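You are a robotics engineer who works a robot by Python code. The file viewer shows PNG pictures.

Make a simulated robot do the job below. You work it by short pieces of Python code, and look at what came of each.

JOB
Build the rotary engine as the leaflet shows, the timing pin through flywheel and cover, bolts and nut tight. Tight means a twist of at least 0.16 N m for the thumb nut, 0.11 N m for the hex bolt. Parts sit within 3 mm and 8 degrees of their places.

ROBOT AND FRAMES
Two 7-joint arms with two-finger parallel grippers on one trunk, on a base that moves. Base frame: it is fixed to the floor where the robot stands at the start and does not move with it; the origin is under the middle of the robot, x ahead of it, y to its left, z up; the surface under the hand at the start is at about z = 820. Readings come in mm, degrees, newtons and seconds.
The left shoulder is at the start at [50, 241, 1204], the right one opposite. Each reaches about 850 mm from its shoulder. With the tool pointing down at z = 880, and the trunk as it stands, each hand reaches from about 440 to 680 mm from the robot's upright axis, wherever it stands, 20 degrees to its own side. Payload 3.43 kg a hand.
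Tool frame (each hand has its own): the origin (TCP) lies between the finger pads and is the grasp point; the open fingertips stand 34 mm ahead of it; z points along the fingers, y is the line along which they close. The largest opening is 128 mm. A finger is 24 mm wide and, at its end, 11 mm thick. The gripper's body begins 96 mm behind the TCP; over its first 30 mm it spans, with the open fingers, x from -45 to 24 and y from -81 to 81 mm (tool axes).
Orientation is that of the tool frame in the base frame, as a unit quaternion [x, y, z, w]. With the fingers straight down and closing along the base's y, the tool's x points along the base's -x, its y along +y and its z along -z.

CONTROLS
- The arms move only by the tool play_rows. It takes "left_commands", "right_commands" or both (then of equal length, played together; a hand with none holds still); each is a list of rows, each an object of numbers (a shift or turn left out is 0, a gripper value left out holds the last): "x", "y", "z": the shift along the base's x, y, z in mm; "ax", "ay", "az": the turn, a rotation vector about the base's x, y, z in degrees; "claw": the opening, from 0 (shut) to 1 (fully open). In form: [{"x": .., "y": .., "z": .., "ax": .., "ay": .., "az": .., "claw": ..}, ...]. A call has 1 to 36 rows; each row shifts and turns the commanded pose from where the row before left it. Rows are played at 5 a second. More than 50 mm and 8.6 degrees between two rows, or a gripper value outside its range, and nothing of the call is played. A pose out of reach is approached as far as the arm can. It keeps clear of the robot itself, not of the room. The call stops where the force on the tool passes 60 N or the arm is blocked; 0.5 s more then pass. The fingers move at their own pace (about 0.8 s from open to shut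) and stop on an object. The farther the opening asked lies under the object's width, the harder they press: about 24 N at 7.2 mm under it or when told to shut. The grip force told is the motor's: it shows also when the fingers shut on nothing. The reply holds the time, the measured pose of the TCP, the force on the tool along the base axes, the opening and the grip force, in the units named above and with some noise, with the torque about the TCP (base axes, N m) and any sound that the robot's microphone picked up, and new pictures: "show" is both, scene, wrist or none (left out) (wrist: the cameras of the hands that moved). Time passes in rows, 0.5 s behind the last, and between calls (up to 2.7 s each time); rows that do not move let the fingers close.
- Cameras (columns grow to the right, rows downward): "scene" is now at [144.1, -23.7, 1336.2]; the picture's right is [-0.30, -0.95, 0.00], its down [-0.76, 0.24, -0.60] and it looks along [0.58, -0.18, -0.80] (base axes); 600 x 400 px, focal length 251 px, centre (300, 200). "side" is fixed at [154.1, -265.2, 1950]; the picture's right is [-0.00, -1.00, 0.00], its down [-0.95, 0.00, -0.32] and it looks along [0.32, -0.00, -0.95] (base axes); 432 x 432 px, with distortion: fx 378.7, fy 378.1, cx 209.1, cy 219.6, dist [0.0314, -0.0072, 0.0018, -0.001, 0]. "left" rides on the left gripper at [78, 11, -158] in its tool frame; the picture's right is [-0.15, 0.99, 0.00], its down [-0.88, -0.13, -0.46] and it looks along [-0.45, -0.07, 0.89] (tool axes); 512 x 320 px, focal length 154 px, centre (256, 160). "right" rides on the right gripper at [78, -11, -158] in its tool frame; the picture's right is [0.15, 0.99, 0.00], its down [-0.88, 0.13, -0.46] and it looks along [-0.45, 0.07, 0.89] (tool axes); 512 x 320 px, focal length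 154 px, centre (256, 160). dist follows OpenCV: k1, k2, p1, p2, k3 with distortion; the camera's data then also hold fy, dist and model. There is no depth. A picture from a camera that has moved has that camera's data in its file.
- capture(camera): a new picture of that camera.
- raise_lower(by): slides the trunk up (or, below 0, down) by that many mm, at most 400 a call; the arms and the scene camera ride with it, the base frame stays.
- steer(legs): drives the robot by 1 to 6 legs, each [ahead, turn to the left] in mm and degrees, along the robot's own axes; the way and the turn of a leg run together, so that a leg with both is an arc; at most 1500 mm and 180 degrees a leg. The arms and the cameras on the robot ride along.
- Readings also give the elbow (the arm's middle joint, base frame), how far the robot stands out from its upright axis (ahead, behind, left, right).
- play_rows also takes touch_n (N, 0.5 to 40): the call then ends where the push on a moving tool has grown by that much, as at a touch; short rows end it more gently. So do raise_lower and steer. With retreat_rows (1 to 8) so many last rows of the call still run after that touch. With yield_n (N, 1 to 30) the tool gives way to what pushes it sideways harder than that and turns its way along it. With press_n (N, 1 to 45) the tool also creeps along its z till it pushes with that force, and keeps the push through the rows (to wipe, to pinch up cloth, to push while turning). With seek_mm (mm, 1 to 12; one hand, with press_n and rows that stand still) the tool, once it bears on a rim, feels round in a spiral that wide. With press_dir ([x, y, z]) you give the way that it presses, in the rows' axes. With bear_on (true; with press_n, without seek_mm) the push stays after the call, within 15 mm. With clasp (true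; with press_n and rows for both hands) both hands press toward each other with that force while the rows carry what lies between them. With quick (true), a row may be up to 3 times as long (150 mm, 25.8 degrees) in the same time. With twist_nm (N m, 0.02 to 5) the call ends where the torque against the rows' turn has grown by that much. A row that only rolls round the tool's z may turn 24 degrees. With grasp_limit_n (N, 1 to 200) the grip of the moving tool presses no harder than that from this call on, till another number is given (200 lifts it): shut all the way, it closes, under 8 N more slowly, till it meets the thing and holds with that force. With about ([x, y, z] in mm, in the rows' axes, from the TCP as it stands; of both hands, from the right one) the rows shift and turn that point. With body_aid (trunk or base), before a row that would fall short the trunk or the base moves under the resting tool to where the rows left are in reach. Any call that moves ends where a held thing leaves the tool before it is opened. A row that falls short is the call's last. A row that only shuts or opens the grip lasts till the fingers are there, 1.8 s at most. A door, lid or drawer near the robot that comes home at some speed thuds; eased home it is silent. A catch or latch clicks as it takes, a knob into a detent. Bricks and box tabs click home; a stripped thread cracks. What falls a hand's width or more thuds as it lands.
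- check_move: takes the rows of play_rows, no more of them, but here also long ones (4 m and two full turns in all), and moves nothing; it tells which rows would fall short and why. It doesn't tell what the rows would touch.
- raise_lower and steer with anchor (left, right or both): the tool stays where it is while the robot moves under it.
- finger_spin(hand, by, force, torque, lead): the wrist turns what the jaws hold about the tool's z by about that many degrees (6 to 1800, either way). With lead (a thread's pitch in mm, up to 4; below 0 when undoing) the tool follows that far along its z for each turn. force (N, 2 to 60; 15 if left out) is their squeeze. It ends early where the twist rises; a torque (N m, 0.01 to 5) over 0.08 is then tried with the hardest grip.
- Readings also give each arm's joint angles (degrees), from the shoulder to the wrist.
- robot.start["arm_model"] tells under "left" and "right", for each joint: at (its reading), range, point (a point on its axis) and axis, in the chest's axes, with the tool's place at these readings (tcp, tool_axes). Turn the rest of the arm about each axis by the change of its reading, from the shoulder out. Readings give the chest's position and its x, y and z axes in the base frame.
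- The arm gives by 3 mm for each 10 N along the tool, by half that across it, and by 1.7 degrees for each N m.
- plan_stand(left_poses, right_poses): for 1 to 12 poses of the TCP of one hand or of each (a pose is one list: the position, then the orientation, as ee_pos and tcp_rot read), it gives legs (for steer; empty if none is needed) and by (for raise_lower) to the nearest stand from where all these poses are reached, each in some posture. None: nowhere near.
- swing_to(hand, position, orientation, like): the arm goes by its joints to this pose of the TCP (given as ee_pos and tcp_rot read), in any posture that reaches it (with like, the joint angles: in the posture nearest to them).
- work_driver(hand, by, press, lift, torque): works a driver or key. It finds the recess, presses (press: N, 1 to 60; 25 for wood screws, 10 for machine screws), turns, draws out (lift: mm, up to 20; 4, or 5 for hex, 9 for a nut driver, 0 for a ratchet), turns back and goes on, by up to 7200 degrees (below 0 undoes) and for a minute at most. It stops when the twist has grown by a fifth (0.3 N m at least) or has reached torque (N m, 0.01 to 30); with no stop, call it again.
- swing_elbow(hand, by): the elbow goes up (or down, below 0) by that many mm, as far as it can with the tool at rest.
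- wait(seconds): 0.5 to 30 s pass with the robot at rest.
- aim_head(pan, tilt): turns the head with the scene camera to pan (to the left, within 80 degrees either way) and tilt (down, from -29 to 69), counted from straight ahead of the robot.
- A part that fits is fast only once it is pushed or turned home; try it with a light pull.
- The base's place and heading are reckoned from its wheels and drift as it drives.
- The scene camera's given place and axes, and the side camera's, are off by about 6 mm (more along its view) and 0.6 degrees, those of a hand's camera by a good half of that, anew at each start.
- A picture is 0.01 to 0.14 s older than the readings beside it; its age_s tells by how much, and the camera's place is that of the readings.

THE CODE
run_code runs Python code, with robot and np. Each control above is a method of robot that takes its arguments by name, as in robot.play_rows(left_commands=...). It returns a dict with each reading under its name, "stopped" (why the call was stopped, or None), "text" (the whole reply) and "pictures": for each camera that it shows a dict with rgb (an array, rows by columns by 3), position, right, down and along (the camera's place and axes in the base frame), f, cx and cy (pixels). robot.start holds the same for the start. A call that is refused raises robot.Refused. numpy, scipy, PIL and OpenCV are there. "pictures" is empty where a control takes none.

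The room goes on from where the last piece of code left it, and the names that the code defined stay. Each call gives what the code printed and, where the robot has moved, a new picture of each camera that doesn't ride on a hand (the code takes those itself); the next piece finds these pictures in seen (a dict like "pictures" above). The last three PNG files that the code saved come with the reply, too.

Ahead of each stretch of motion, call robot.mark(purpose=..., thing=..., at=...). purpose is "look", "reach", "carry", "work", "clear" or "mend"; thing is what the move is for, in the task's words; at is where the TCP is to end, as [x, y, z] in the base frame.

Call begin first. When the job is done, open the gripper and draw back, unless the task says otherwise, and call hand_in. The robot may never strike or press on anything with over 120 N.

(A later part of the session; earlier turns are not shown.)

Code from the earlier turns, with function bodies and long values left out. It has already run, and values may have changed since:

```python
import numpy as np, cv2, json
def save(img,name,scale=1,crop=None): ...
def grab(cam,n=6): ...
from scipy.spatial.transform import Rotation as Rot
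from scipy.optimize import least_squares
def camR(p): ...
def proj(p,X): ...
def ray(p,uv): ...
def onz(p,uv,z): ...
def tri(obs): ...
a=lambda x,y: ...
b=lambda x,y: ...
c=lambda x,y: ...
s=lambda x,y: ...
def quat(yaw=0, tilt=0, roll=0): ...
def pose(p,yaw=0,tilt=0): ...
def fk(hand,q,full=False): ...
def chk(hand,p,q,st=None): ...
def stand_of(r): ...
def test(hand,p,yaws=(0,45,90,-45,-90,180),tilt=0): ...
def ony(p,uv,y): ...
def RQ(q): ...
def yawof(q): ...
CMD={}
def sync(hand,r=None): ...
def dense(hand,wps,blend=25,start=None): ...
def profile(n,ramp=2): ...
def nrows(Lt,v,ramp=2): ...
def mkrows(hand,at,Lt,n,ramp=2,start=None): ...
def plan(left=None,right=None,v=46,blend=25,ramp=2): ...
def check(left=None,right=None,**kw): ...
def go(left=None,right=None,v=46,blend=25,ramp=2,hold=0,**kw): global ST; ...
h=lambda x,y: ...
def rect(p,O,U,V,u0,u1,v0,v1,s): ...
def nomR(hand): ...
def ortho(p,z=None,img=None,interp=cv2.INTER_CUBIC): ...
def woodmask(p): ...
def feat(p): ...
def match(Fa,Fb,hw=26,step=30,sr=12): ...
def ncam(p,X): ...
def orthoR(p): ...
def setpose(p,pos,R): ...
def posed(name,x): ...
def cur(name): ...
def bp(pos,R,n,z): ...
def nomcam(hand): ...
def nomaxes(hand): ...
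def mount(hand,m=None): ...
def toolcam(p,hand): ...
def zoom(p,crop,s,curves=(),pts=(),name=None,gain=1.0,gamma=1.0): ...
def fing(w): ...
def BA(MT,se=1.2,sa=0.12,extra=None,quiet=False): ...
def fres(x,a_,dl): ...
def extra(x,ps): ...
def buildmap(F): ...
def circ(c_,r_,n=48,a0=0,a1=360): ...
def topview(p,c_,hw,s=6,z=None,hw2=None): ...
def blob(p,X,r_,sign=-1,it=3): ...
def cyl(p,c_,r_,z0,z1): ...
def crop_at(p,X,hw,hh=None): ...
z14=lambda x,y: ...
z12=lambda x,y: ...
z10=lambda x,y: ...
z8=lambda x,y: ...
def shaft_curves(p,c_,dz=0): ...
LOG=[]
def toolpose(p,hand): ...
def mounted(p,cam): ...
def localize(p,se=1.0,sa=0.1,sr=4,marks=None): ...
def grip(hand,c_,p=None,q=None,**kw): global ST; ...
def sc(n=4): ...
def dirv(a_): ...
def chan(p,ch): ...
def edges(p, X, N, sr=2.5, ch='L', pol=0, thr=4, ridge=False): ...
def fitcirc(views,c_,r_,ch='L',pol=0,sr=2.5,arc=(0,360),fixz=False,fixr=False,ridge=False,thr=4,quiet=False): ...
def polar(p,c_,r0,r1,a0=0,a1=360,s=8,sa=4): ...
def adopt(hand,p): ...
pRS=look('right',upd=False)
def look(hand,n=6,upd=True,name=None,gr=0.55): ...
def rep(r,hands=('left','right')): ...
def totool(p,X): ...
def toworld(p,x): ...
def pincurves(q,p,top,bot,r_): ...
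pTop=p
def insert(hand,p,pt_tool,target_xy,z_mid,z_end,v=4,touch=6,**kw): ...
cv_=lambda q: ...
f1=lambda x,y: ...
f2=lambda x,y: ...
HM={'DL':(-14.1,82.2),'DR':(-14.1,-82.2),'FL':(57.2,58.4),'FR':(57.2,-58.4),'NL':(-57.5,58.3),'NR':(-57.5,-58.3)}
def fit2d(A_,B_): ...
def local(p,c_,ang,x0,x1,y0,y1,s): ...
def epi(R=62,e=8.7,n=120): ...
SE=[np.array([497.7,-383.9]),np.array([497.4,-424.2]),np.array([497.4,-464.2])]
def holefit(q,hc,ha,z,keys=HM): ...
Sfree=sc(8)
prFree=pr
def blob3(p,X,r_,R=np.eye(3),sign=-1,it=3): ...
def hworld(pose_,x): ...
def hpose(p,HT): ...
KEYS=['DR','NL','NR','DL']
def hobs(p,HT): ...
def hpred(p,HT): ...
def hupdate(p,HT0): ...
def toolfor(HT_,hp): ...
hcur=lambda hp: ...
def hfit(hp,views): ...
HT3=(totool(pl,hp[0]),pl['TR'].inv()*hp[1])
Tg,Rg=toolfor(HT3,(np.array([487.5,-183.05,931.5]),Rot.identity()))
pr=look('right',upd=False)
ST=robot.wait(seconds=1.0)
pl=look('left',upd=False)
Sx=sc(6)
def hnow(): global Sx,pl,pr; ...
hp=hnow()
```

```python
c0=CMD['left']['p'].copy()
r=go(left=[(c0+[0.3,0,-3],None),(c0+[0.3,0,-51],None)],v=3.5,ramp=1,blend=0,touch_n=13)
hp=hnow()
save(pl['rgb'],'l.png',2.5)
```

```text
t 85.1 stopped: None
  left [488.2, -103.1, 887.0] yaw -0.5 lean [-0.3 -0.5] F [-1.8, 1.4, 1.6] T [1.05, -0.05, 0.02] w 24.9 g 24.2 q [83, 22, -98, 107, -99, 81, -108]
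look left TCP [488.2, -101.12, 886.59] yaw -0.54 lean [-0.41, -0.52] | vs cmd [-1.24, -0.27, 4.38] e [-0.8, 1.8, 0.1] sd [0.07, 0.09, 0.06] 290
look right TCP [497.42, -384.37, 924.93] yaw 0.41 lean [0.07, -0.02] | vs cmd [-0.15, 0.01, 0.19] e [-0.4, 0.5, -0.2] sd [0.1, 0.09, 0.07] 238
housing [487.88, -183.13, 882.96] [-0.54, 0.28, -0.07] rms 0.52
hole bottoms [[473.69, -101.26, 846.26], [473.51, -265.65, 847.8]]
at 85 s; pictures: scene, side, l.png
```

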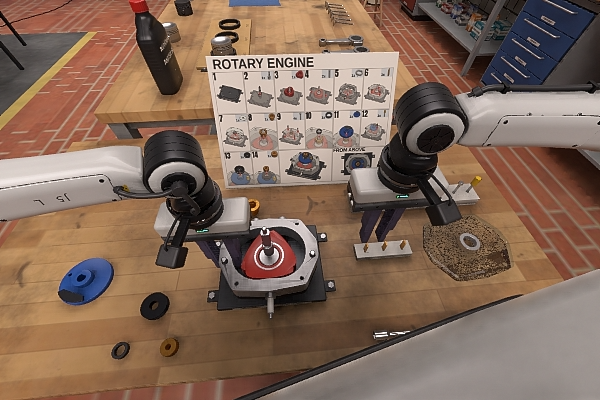

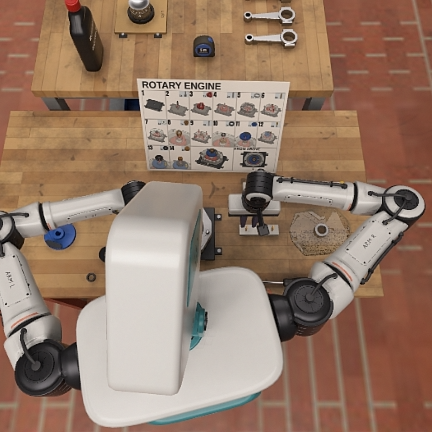

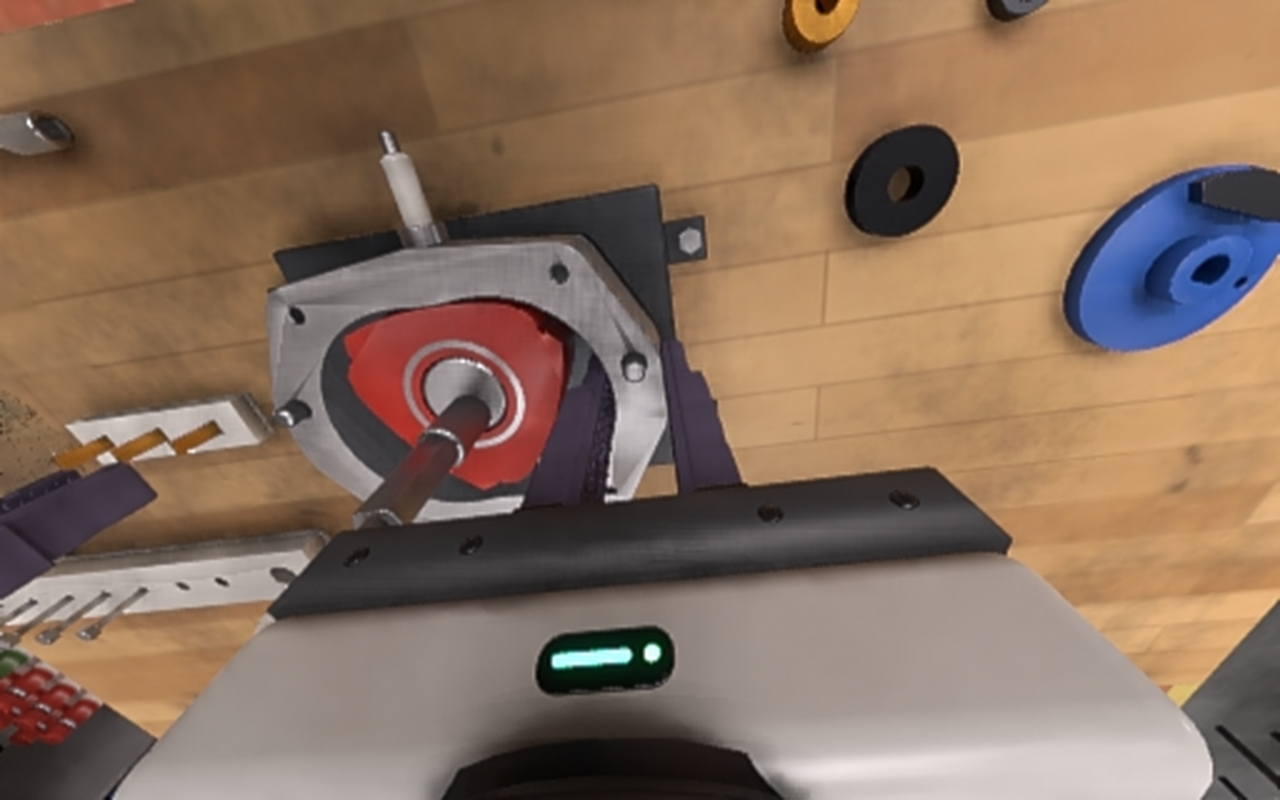

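```python
robot.mark(purpose='clear',thing='housing',at=[520,60,960])
r=grip('left',0.26,CMD['left']['p']+[0,0,3.6])
CMD['left']['p']=pl['T']+[0,0,0.0]; CMD['left']['R']=pl['TR']
CMD['right']['p']=pr['T'].copy(); CMD['right']['R']=Rot.from_rotvec(0.7*(pr['TR']*CMD['right']['R'].inv()).as_rotvec())*CMD['right']['R']
r=go(left=[([488.2,-101,950],quat(0)),([520,60,960],quat(0),0.26)],right=[([*SE[0],881.5],quat(0),0.12)],v=36,blend=18,ramp=2)
pl=look('left',name='l.png'); p=look('right'); Sx=sc(8)
def sealcurves(c_,ang,z0,z1,w=10,t=3):
    u=np.r_[dirv(ang),0]*w/2; v=np.r_[dirv(ang+90),0]*t/2
    return [np.array([np.r_[c_[:2],z]+a_*u+b_*v for a_,b_ in((1,1),(1,-1),(-1,-1),(-1,1),(1,1))]) for z in(z0,z1)]
zoom(p,(170,115,280,175),12,sum([sealcurves(s_,0,834,858.4) for s_ in SE],[]),name='a.png')
save(topview(Sx,(487.3,-183,883.2),70,8,hw2=85),'b.png')
```

```text
t 86.8 stopped: None
  left [487.9, -102.8, 884.3] yaw -0.5 lean [-0.3 -0.5] F [-0.9, -0.7, 0.3] T [0.02, 0.02, 0.04] w 32.9 g 0.0 q [83, 22, -98, 107, -99, 81, -108]
t 89.9 stopped: None
  left [521.1, 58.5, 959.0] yaw 0.0 lean [ 0.2 -0.1] F [0.4, 0.7, 0.4] T [0.04, 0.0, 0.02] w 32.9 g 0.2 q [91, 45, -93, 106, -90, 88, -132]
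  right [496.7, -384.1, 881.1] yaw -0.0 lean [0. 0.] F [-0.4, -0.3, 0.3] T [0.02, -0.01, -0.01] w 15.6 g 0.1 q [72, 62, -90, 130, 74, -84, 82]
look left TCP [520.56, 60.51, 959.34] yaw -0.02 lean [0.26, -0.12] | vs cmd [0.56, 0.51, -0.66] e [0.5, 0.6, -0.0] sd [0.1, 0.09, 0.05] 374
look right TCP [497.83, -383.8, 881.33] yaw 0.04 lean [-0.05, -0.04] | vs cmd [0.13, 0.1, -0.17] e [-0.9, -0.0, 0.3] sd [0.11, 0.1, 0.1] 170
at 90 s; pictures: scene, side, l.png, a.png, b.png
```

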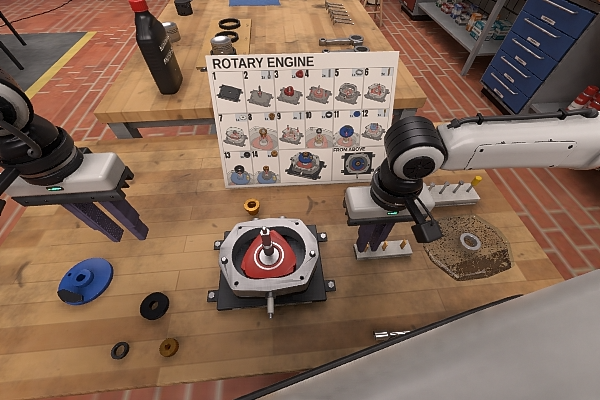

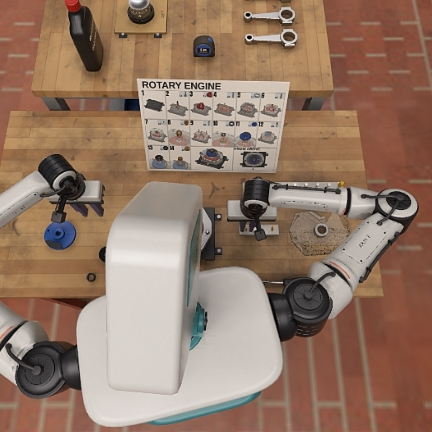

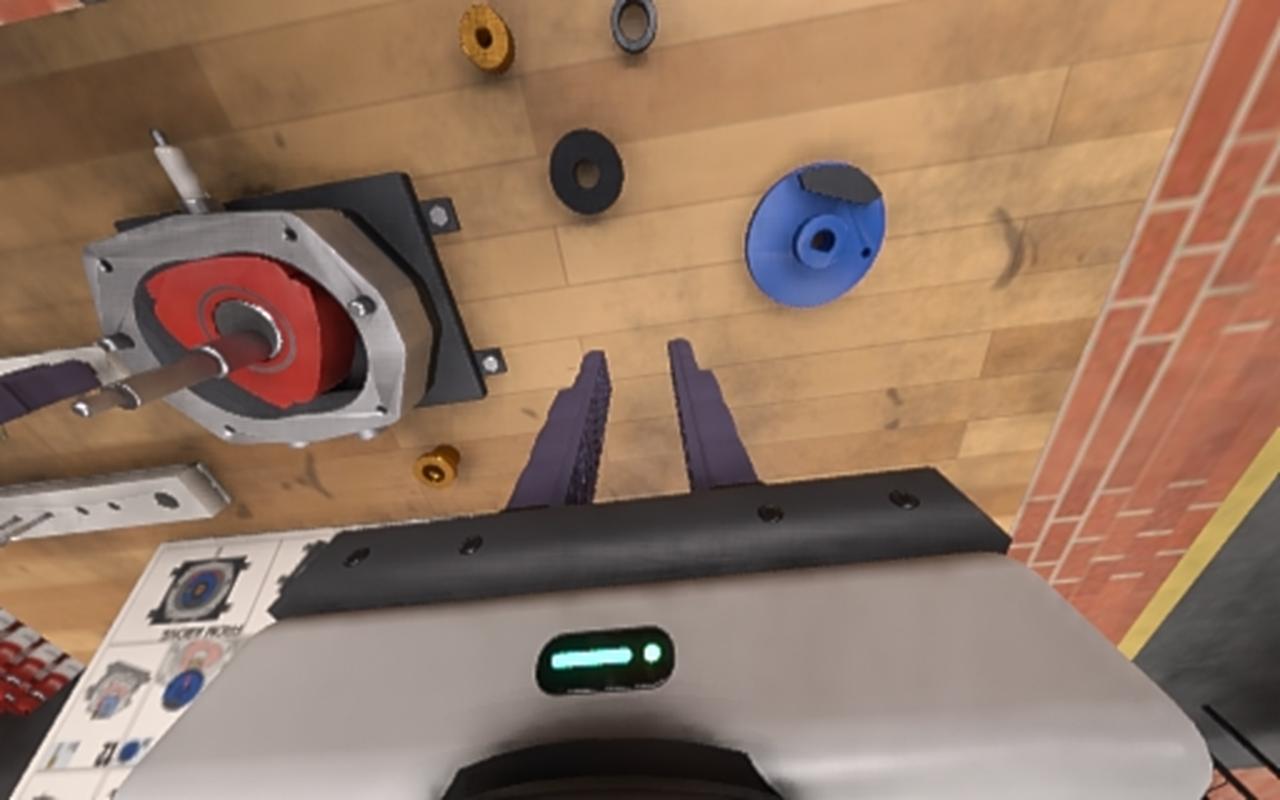

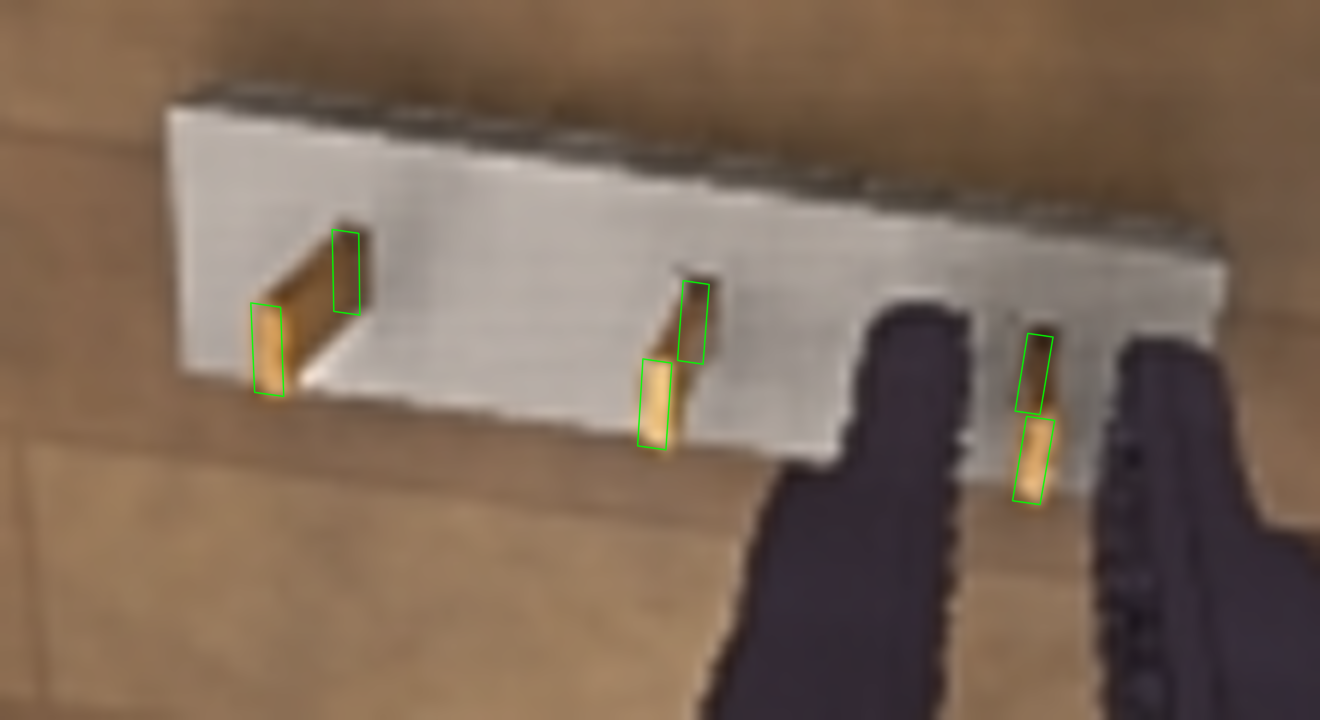

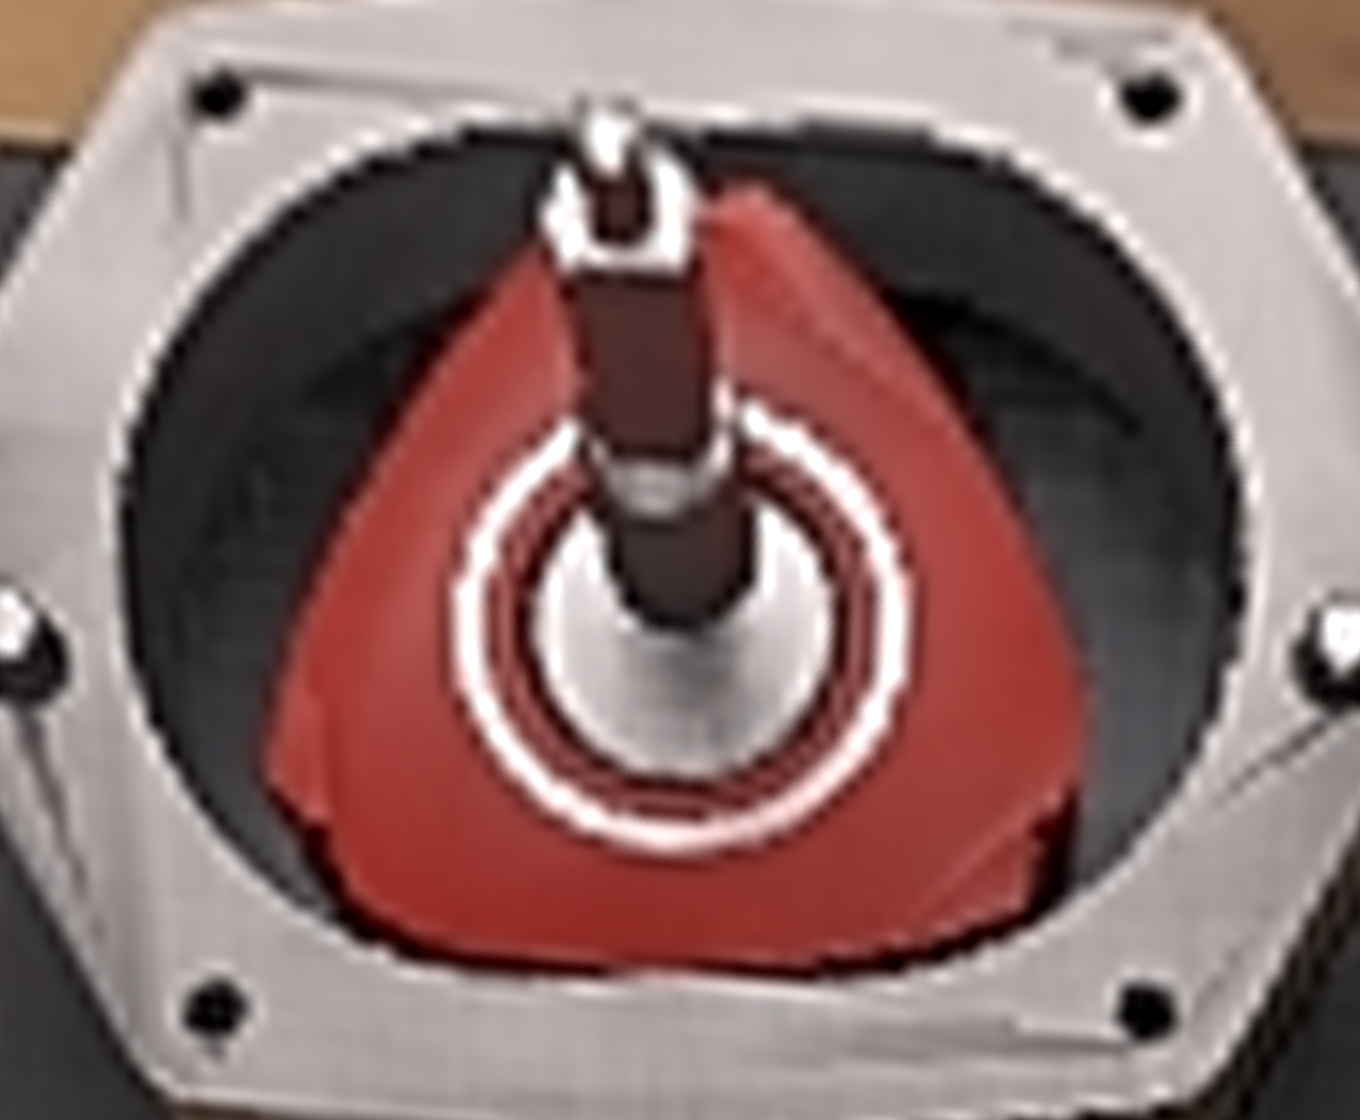

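```python
FT=np.array([16,20,24,30,36,40,46,52,60]); FR_=np.array([52.2,50.7,49.4,47.3,45.8,45.05,44.0,43.35,43.0])
def flank(th):
    d=np.abs((th+60)%120-60); return np.interp(d,FT,FR_)
redness=lambda a_:100*(a_[...,0]-a_[...,1])/(a_[...,0]+10)
def rotorfit(q,c_,a0,sides=None):
    th=np.array([t for t in np.arange(0,360,1.5) if abs((t+60)%120-60)>17]); v=np.array([0,0,0.,0])
    for it in range(3):
        N=np.stack([np.cos(np.radians(th+a0+v[2])),np.sin(np.radians(th+a0+v[2])),0*th],1); X=np.array(c_)+[v[0],v[1],0]+flank(th)[:,None]*N
        away=((X-q['position'])[:,:2]*N[:,:2]).sum(1)>5
        o,st=edges(q,X,N,2,'R',-1,3); ok=(st>0)
        if sides=='away': ok&=away
        E=(X+o[:,None]*N)[ok]
        def f(v):
            d=E[:,:2]-np.array(c_[:2])-v[:2]; return np.r_[np.linalg.norm(d,axis=1)-flank(np.degrees(np.arctan2(d[:,1],d[:,0]))-a0-v[2])-v[3],v[:2]*3]
        s_=least_squares(f,v,loss='soft_l1',f_scale=0.2); v=s_.x
    print('rotor',(np.array(c_[:2])+v[:2]).round(2).tolist(),'angle %.2f'%(a0+v[2]),'dr %.2f'%v[3],ok.sum(),'rms %.2f'%np.sqrt(np.mean(s_.fun**2))); return v
v=fitcirc([pTop,pRS,Sfree,prFree],(478.3,-183.2,883),26.6,'B',1,ridge=True,thr=0.5)
v=fitcirc([Sx,pl],(478.3,-183.2,883.4),26.6,'B',1,ridge=True,thr=0.5,fixz=True)
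for q in (pTop,pRS,Sfree,Sx): rotorfit(q,(478.4,-183.2,882.8),0)
print(holefit(Sx,np.array([487.3,-183]),0,883.2,['FL','FR','NL','NR']))
im=topview(pTop,(478.4,-183.2,882.8),64,9)
for a_ in(0,120,240):
    for C_ in sealcurves(np.array([0,0])+56*dirv(a_),a_,0,0)[:1]:
        cv2.polylines(im,[np.round(np.stack([(64-C_[:,1])*9,(64-C_[:,0])*9],1)).astype(np.int32)],True,(0,255,0),1)
cv2.polylines(im,[np.round(np.stack([(64-epi(61.6,8.8)[:,1]-0.2)*9,(64-epi(61.6,8.8)[:,0]-8.9)*9],1)).astype(np.int32)],True,(0,255,255),1)
save(im,'a.png')
```

```text
circle [479.01, -183.03, 885.05, 26.36] n [60, 60, 55, 55] rms px 0.25
circle [479.4, -183.09, 883.4, 26.43] n [55, 52] rms px 0.17
rotor [479.02, -183.43] angle -0.11 dr 0.26 168 rms 0.50
rotor [478.81, -182.32] angle -0.20 dr 0.35 149 rms 0.50
rotor [477.65, -182.86] angle -1.30 dr -1.07 152 rms 1.18
rotor [479.63, -183.09] angle -0.25 dr 0.06 168 rms 0.63
(array([ 488.1, -183.3]), np.float64(-0.16730375007729725), array([[ 0.2,  0.2],
       [ 0.1, -0.1],
       [-0.2,  0. ],
       [-0.2, -0.1]]))
at 90 s; pictures: a.png
```

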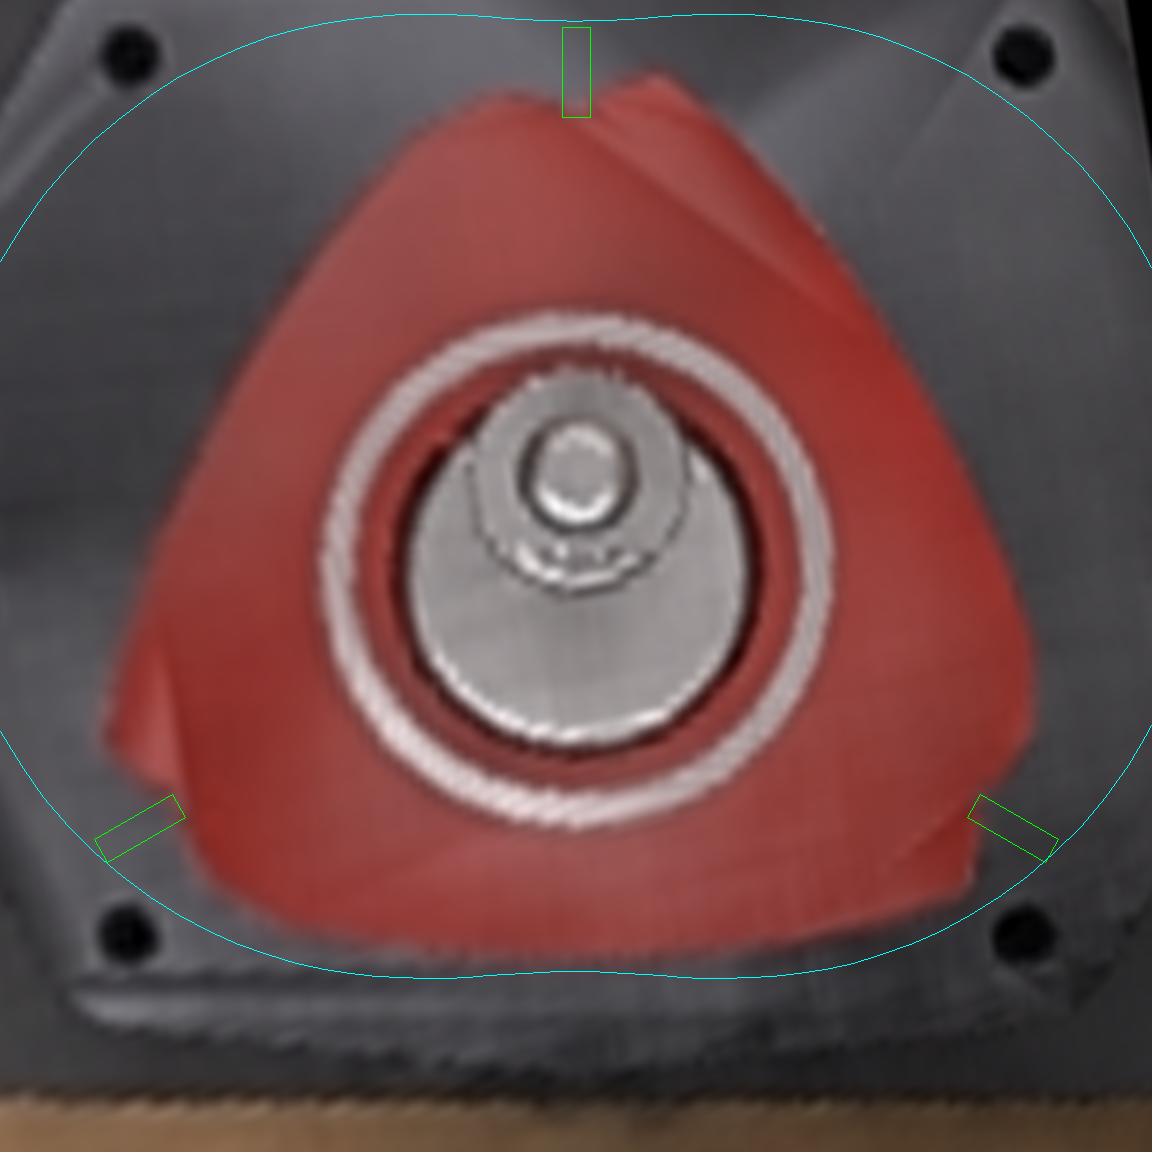

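```python
SE=[np.array([497.7,-383.7]),np.array([497.4,-423.9]),np.array([497.4,-463.9])]
RCc=np.array([479.0,-183.1]); RAc=-0.15
SL={a_:RCc+56.2*dirv(a_+RAc) for a_ in(0,120,240)}
robot.mark(purpose='reach',thing='first apex seal',at=[*SE[0],881.3])
r=grip('right',0)
p=look('right'); pG=p
s_top=totool(p,[*SE[0],858.4]); s_bot=totool(p,[*SE[0],823.5]); print(s_top,s_bot); s_top[1]=s_bot[1]=0
def heldseal(p,w=10,t=3):
    return [np.array([toworld(p,c_+np.array([a_*w/2,b_*t/2,0])) for a_,b_ in((1,1),(1,-1),(-1,-1),(-1,1),(1,1))]) for c_ in(s_top,s_bot)]
a1=zoom(p,(241,125,271,165),18,heldseal(p),gamma=0.7)
assert 1<r['right_grip_width']<4.5
robot.mark(purpose='carry',thing='first apex seal',at=[*SL[0],921])
r=go(right=[([*p['T'][:2],905],None),([*p['T'][:2],962],quat(0)),([*SL[0],965],quat(RAc)),([*SL[0],946],None)],v=32,blend=16,ramp=3,hold=2)
p=look('right',name='r.png'); Sx=sc(6); pl=look('left',upd=False)
cv_=lambda:heldseal(p)+sealcurves(SL[0],0,883,883)[:1]
a2=zoom(p,(241,125,271,165),18,cv_(),gamma=0.7); a3=zoom(p,(241,125,271,165),18,gamma=0.7)
save(np.hstack([a1,a2,a3]),'a.png')
save(np.hstack([zoom(q,crop_at(q,[*SL[0],900],22),15,cv_(),gamma=0.8) for q in (pl,Sx)]),'b.png')
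```

```text
t 90.7 stopped: None
  right [496.8, -384.0, 881.1] yaw -0.0 lean [0. 0.] F [0.4, 0.6, -0.3] T [-0.03, 0.03, 0.0] w 2.0 g 24.0 q [72, 62, -90, 130, 74, -84, 82]
look right TCP [497.83, -383.71, 881.25] yaw 0.03 lean [-0.03, -0.05] | vs cmd [0.01, 0.09, -0.08] e [-1.0, 0.1, 0.2] sd [0.12, 0.1, 0.12] 180
[ 0.1  0.  22.8] [ 0.1  0.1 57.7]
t 94.0 stopped: None
  right [534.5, -186.0, 945.8] yaw -0.6 lean [-0.1  0.1] F [-1.0, -0.2, 0.3] T [0.03, 0.04, 0.0] w 2.0 g 24.1 q [82, 22, -86, 103, 83, -93, 94]
look right TCP [534.95, -183.12, 945.58] yaw -0.48 lean [-0.02, -0.04] | vs cmd [-0.25, 0.13, -0.42] e [-0.5, 1.2, -0.7] sd [0.07, 0.07, 0.06] 404
look left TCP [520.2, 59.83, 959.19] yaw -0.03 lean [0.25, -0.12] | vs cmd [-0.36, -0.68, -0.15] e [0.0, 0.9, -0.3] sd [0.1, 0.09, 0.05] 361
at 94 s; pictures: scene, side, r.png, a.png, b.png
```

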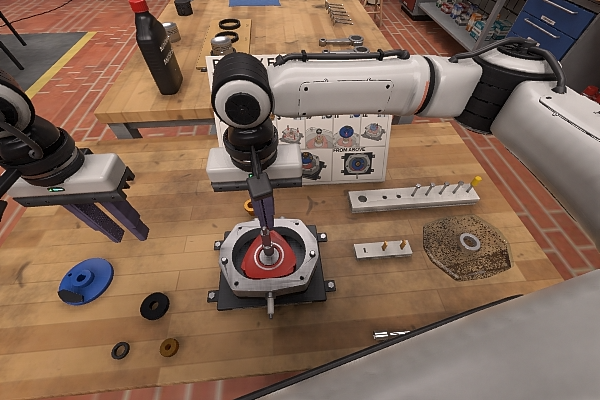

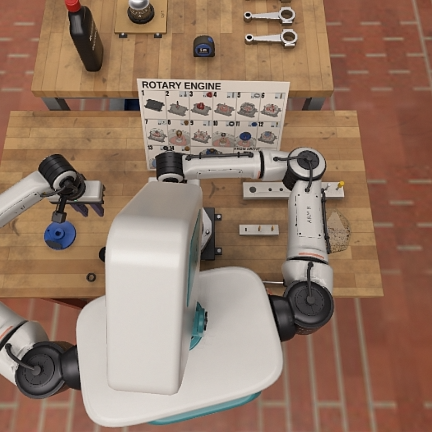

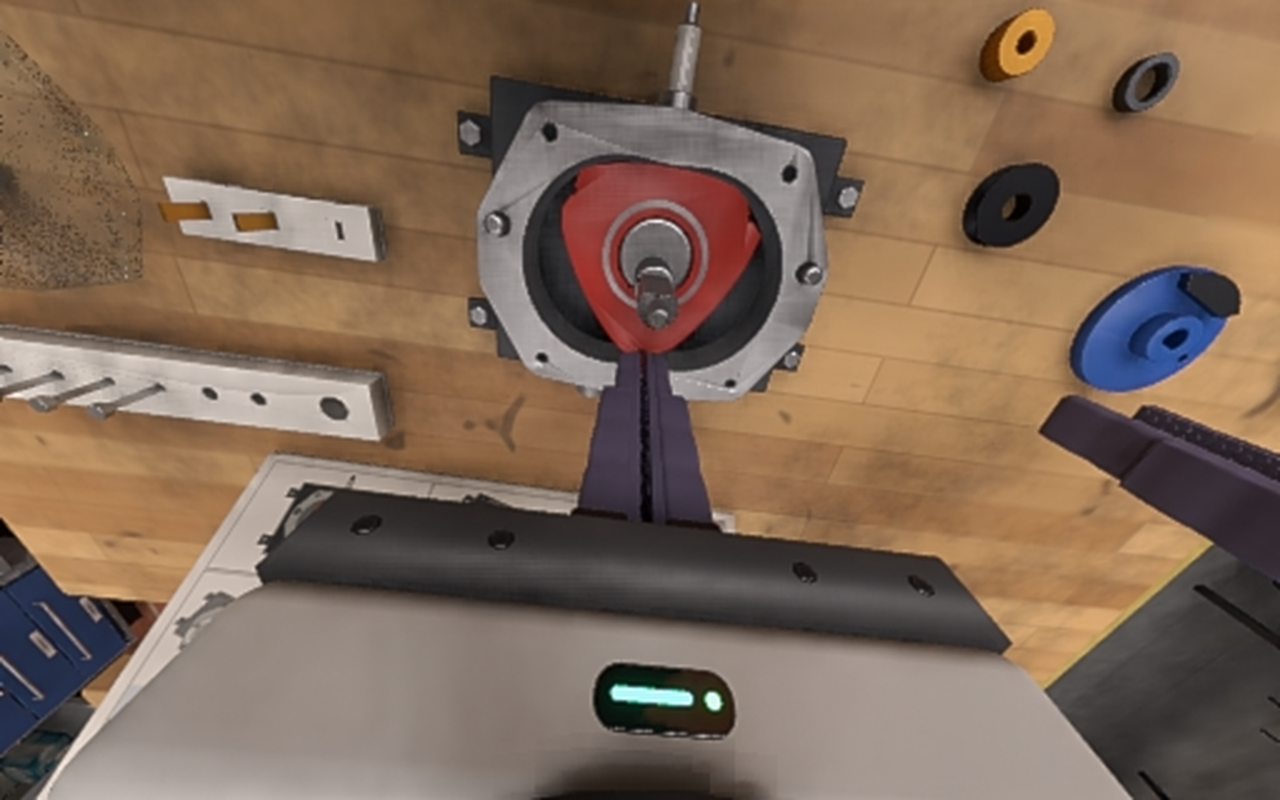

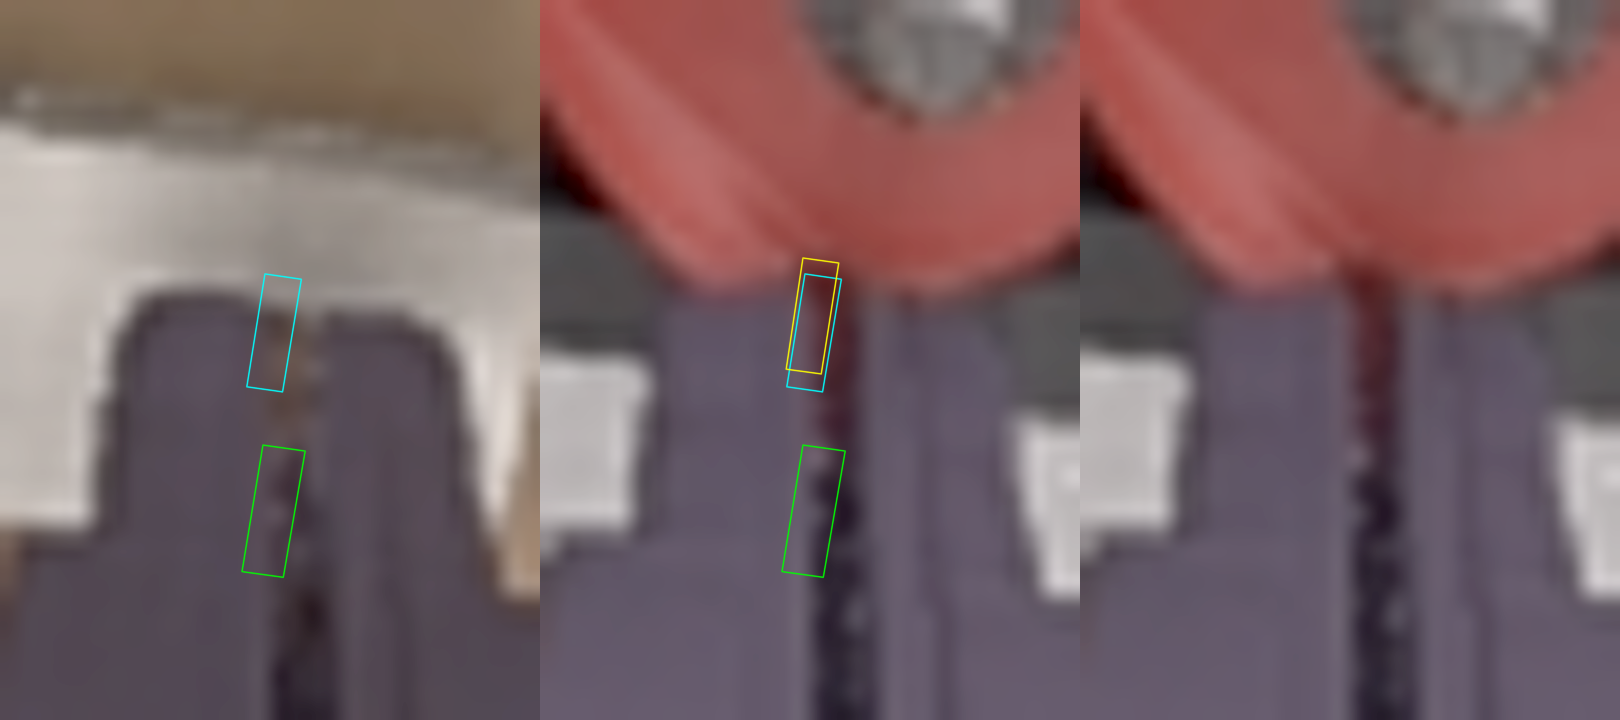

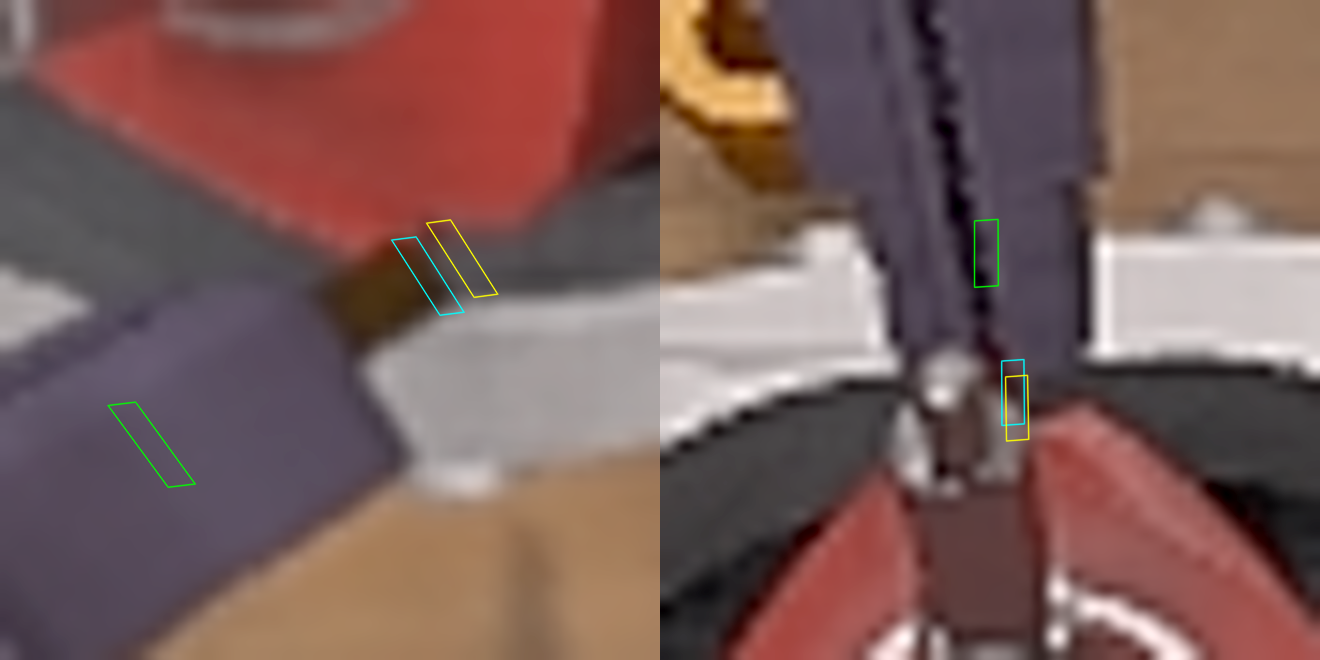

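```python
pAsm=p
obs={}
for k in('FL','FR','NL','NR'):
    X0=np.r_[np.array([487.8,-183.2])+HM[k],883.3]; X,e=tri([(q,blob(q,X0,3.2)) for q in(p,pl,Sx)]); obs[k]=X; print(k,X.round(2).tolist(),e)
print(fit2d(np.array([HM[k] for k in obs]),np.array([obs[k][:2] for k in obs])))
v=fitcirc([p,pl,Sx],(479,-183.1,883.4),26.6,'B',1,ridge=True,thr=0.5)
rotorfit(p,(479,-183.1,882.8),0)
def epifit(views,c_,z):
    v=np.array([c_[0],c_[1],0,61.6,8.8,z])
    def crv(v,a_): 
        xy=np.stack([v[3]*np.cos(a_)-v[4]*np.cos(3*a_),v[3]*np.sin(a_)-v[4]*np.sin(3*a_)],1); t=np.radians(v[2]); R=np.array([[np.cos(t),-np.sin(t)],[np.sin(t),np.cos(t)]]); return np.c_[xy@R.T+v[:2],np.full(len(a_),v[5])]
    a_=np.linspace(0,2*np.pi,150,endpoint=False)
    for it in range(2):
        X=crv(v,a_); T=crv(v,a_+0.01)-crv(v,a_-0.01); N=np.stack([T[:,1],-T[:,0],0*a_],1); N/=np.linalg.norm(N,axis=1)[:,None]; ob=[]
        for q in views:
            o,st=edges(q,X,N,2,'L',1,10); ob.append((q['position'],(X+o[:,None]*N)[st>0]-q['position'],st>0))
        f=lambda v:np.concatenate([(((o+D*((v[5]-o[2])/D[:,2])[:,None])-crv(v,a_[m]))*N[m]).sum(1) for o,D,m in ob])
        s_=least_squares(f,v,loss='cauchy',f_scale=0.25); v=s_.x
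    print('bore',v.round(2).tolist(),'median',np.median(np.abs(s_.fun)).round(2)); return v
ev=epifit([p,pl,Sx],(487.8,-183.2),883.3)
hs=heldseal(p); ed=[np.array([hs[0][i],hs[1][i]]) for i in range(4)]
cr=crop_at(pl,[*SL[0],893],13)
save(np.hstack([zoom(pl,cr,28,gamma=0.7),zoom(pl,cr,28,ed+[hs[1]]+sealcurves(SL[0],0,883,883)[:1],gamma=0.7)]),'a.png')
```

```text
FL [544.85, -125.08, 883.25] [[0.0, -0.0], [-0.0, 0.1], [-0.0, 0.1]]
FR [543.04, -241.39, 884.82] [[0.0, -0.5], [0.1, 0.9], [-0.1, 0.4]]
NL [430.56, -124.7, 883.68] [[0.1, -0.1], [0.1, 0.2], [-0.0, 0.1]]
NR [430.52, -241.19, 883.65] [[0.0, 0.1], [-0.1, -0.0], [0.0, 0.0]]
(array([ 487.4, -183.1]), np.float64(-0.30491692579897717), array([[ 0.1,  0.1],
       [ 1.2, -0.4],
       [-0.4,  0.2],
       [-0.9,  0.1]]))
circle [479.28, -183.2, 883.85, 26.55] n [55, 52, 55] rms px 0.17
rotor [479.23, -183.18] angle 0.22 dr 0.25 171 rms 0.31
bore [487.68, -183.26, -0.3, 61.58, 8.88, 884.45] median 0.11
at 94 s; pictures: a.png
```

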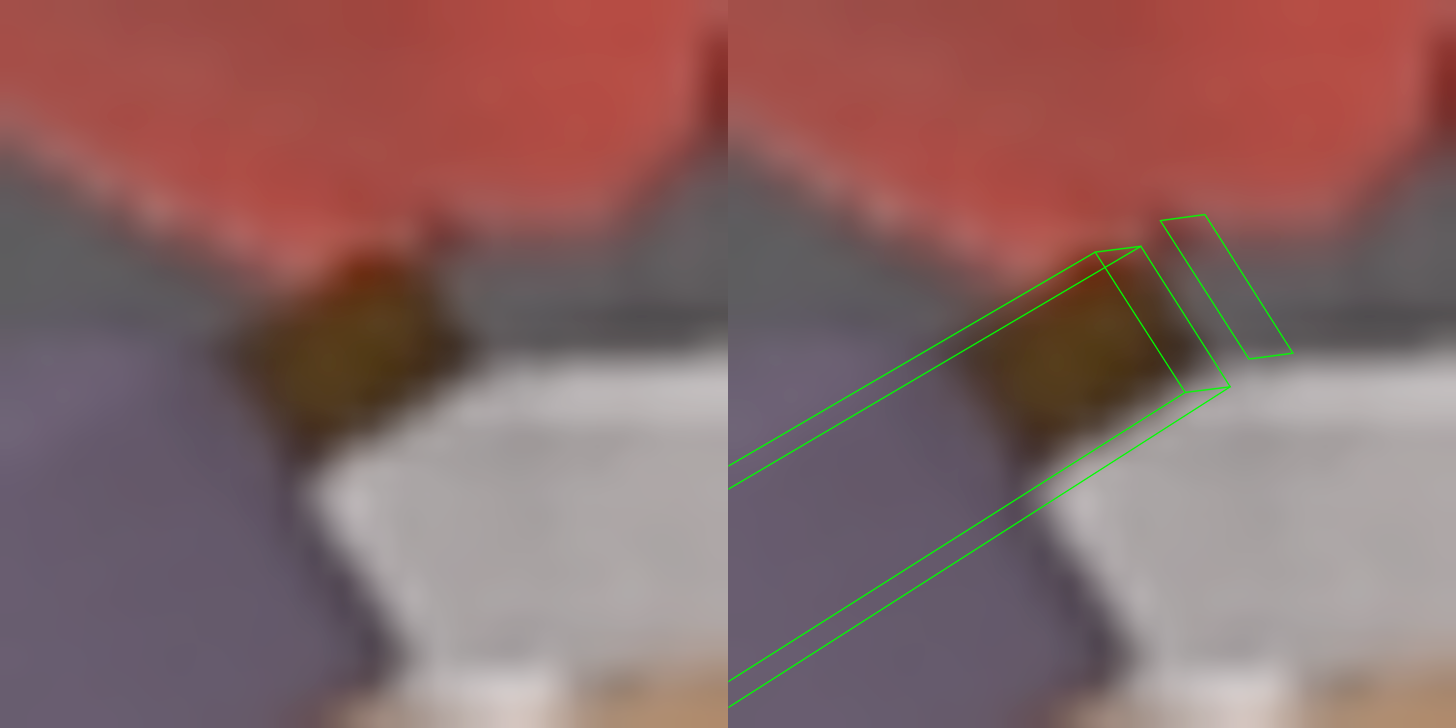

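```python
RCc=np.array([479.15,-183.18]); RAc=0.05
tg=p['T'][:2]+[0.55,0.0]
r=go(right=[([*tg,943.5],None),([*tg,919.5],None)],v=3,ramp=1,blend=0,touch_n=4)
p=look('right',upd=False); pl=look('left',upd=False)
cr=crop_at(pl,[*SL[0],893],18)
save(np.hstack([zoom(pl,cr,20,gamma=0.7),zoom(p,(238,127,274,163),20,gamma=0.7)]),'a.png')
```

```text
t 96.3 stopped: None
  right [536.1, -183.4, 920.0] yaw -0.5 lean [-0.1  0. ] F [-0.5, -0.3, 0.7] T [0.01, -0.03, 0.02] w 2.0 g 24.0 q [80, 22, -88, 102, 81, -91, 94]
look right TCP [535.51, -182.03, 920.3] yaw -0.44 lean [-0.02, -0.16] | vs cmd [0.01, 1.08, 0.8] e [0.3, 1.7, 0.4] sd [0.07, 0.07, 0.06] 363
look left TCP [520.19, 59.79, 959.29] yaw -0.02 lean [0.26, -0.12] | vs cmd [-0.37, -0.72, -0.05] e [0.1, 0.8, -0.3] sd [0.1, 0.09, 0.05] 359
at 96 s; pictures: scene, side, a.png
```

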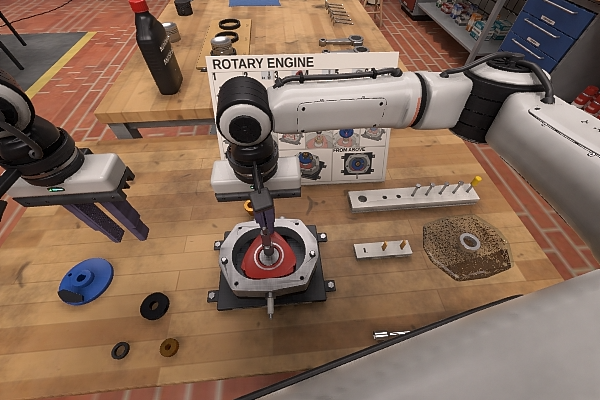

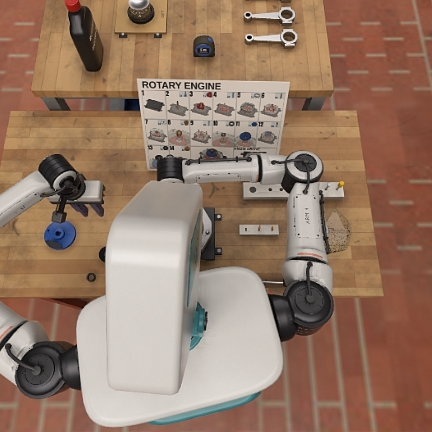

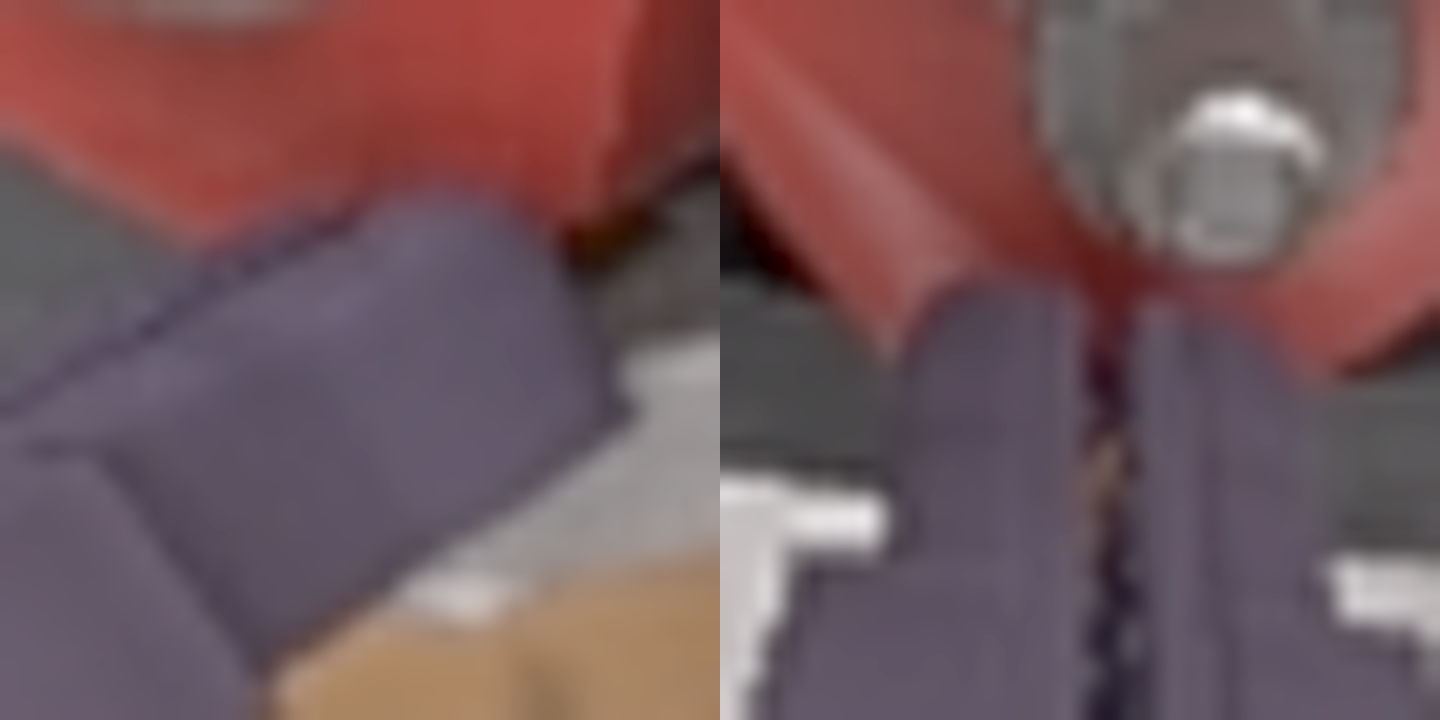

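```python
rotorfit(p,(479.15,-183.18,882.8),0); v=fitcirc([p],(479,-183.1,883.85),26.6,'B',1,ridge=True,thr=0.5)
for k in('FL','FR','NL','NR'):
    X0=np.r_[np.array([487.8,-183.2])+HM[k],883.6]; print(k,onz(p,blob(p,X0,3.2),883.6).round(2).tolist(),onz(pAsm,blob(pAsm,X0,3.2),883.6).round(2).tolist())
```

```text
rotor [479.16, -182.96] angle 0.64 dr 0.21 171 rms 0.28
circle [479.06, -182.84, 883.85, 26.79] n [55] rms px 0.24
FL [544.96, -125.36, 883.6] [544.72, -125.21, 883.6]
FR [544.57, -241.5, 883.6] [544.39, -241.63, 883.6]
NL [430.76, -124.74, 883.6] [430.67, -124.72, 883.6]
NR [430.52, -241.24, 883.6] [430.4, -241.26, 883.6]
at 96 s; pictures: none, as the robot has not moved
```

```python
CMD['right']['p']=p['T'].copy()
r=grip('right',0.11,p['T']+[-0.1,-1.2,-1.3])
p=look('right',name='r.png'); pl=look('left',upd=False)
cr=crop_at(pl,[*SL[0],893],18)
save(np.hstack([zoom(pl,cr,20,gamma=0.7),zoom(p,(238,127,274,163),20,sealcurves(SL[0],0,883,883)[:1],gamma=0.7)]),'a.png')
rotorfit(p,(479.15,-183.18,882.8),0)
```

```text
t 97.2 stopped: None
  right [535.4, -182.0, 920.0] yaw -0.3 lean [0.1 0.2] F [-0.6, 1.8, 4.3] T [0.04, -0.06, 0.04] w 13.3 g 0.1 q [80, 22, -88, 103, 80, -91, 94]
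look right TCP [535.33, -181.34, 920.21] yaw -0.36 lean [0.15, 0.18] | vs cmd [-0.09, 1.89, 1.21] e [-0.3, 1.9, -1.0] sd [0.07, 0.07, 0.06] 352
look left TCP [519.96, 60.04, 959.15] yaw -0.02 lean [0.27, -0.13] | vs cmd [-0.6, -0.47, -0.19] e [0.0, 0.8, -0.3] sd [0.11, 0.09, 0.05] 355
rotor [479.14, -182.98] angle 0.58 dr 0.26 169 rms 0.32
at 97 s; pictures: scene, side, r.png, a.png
```

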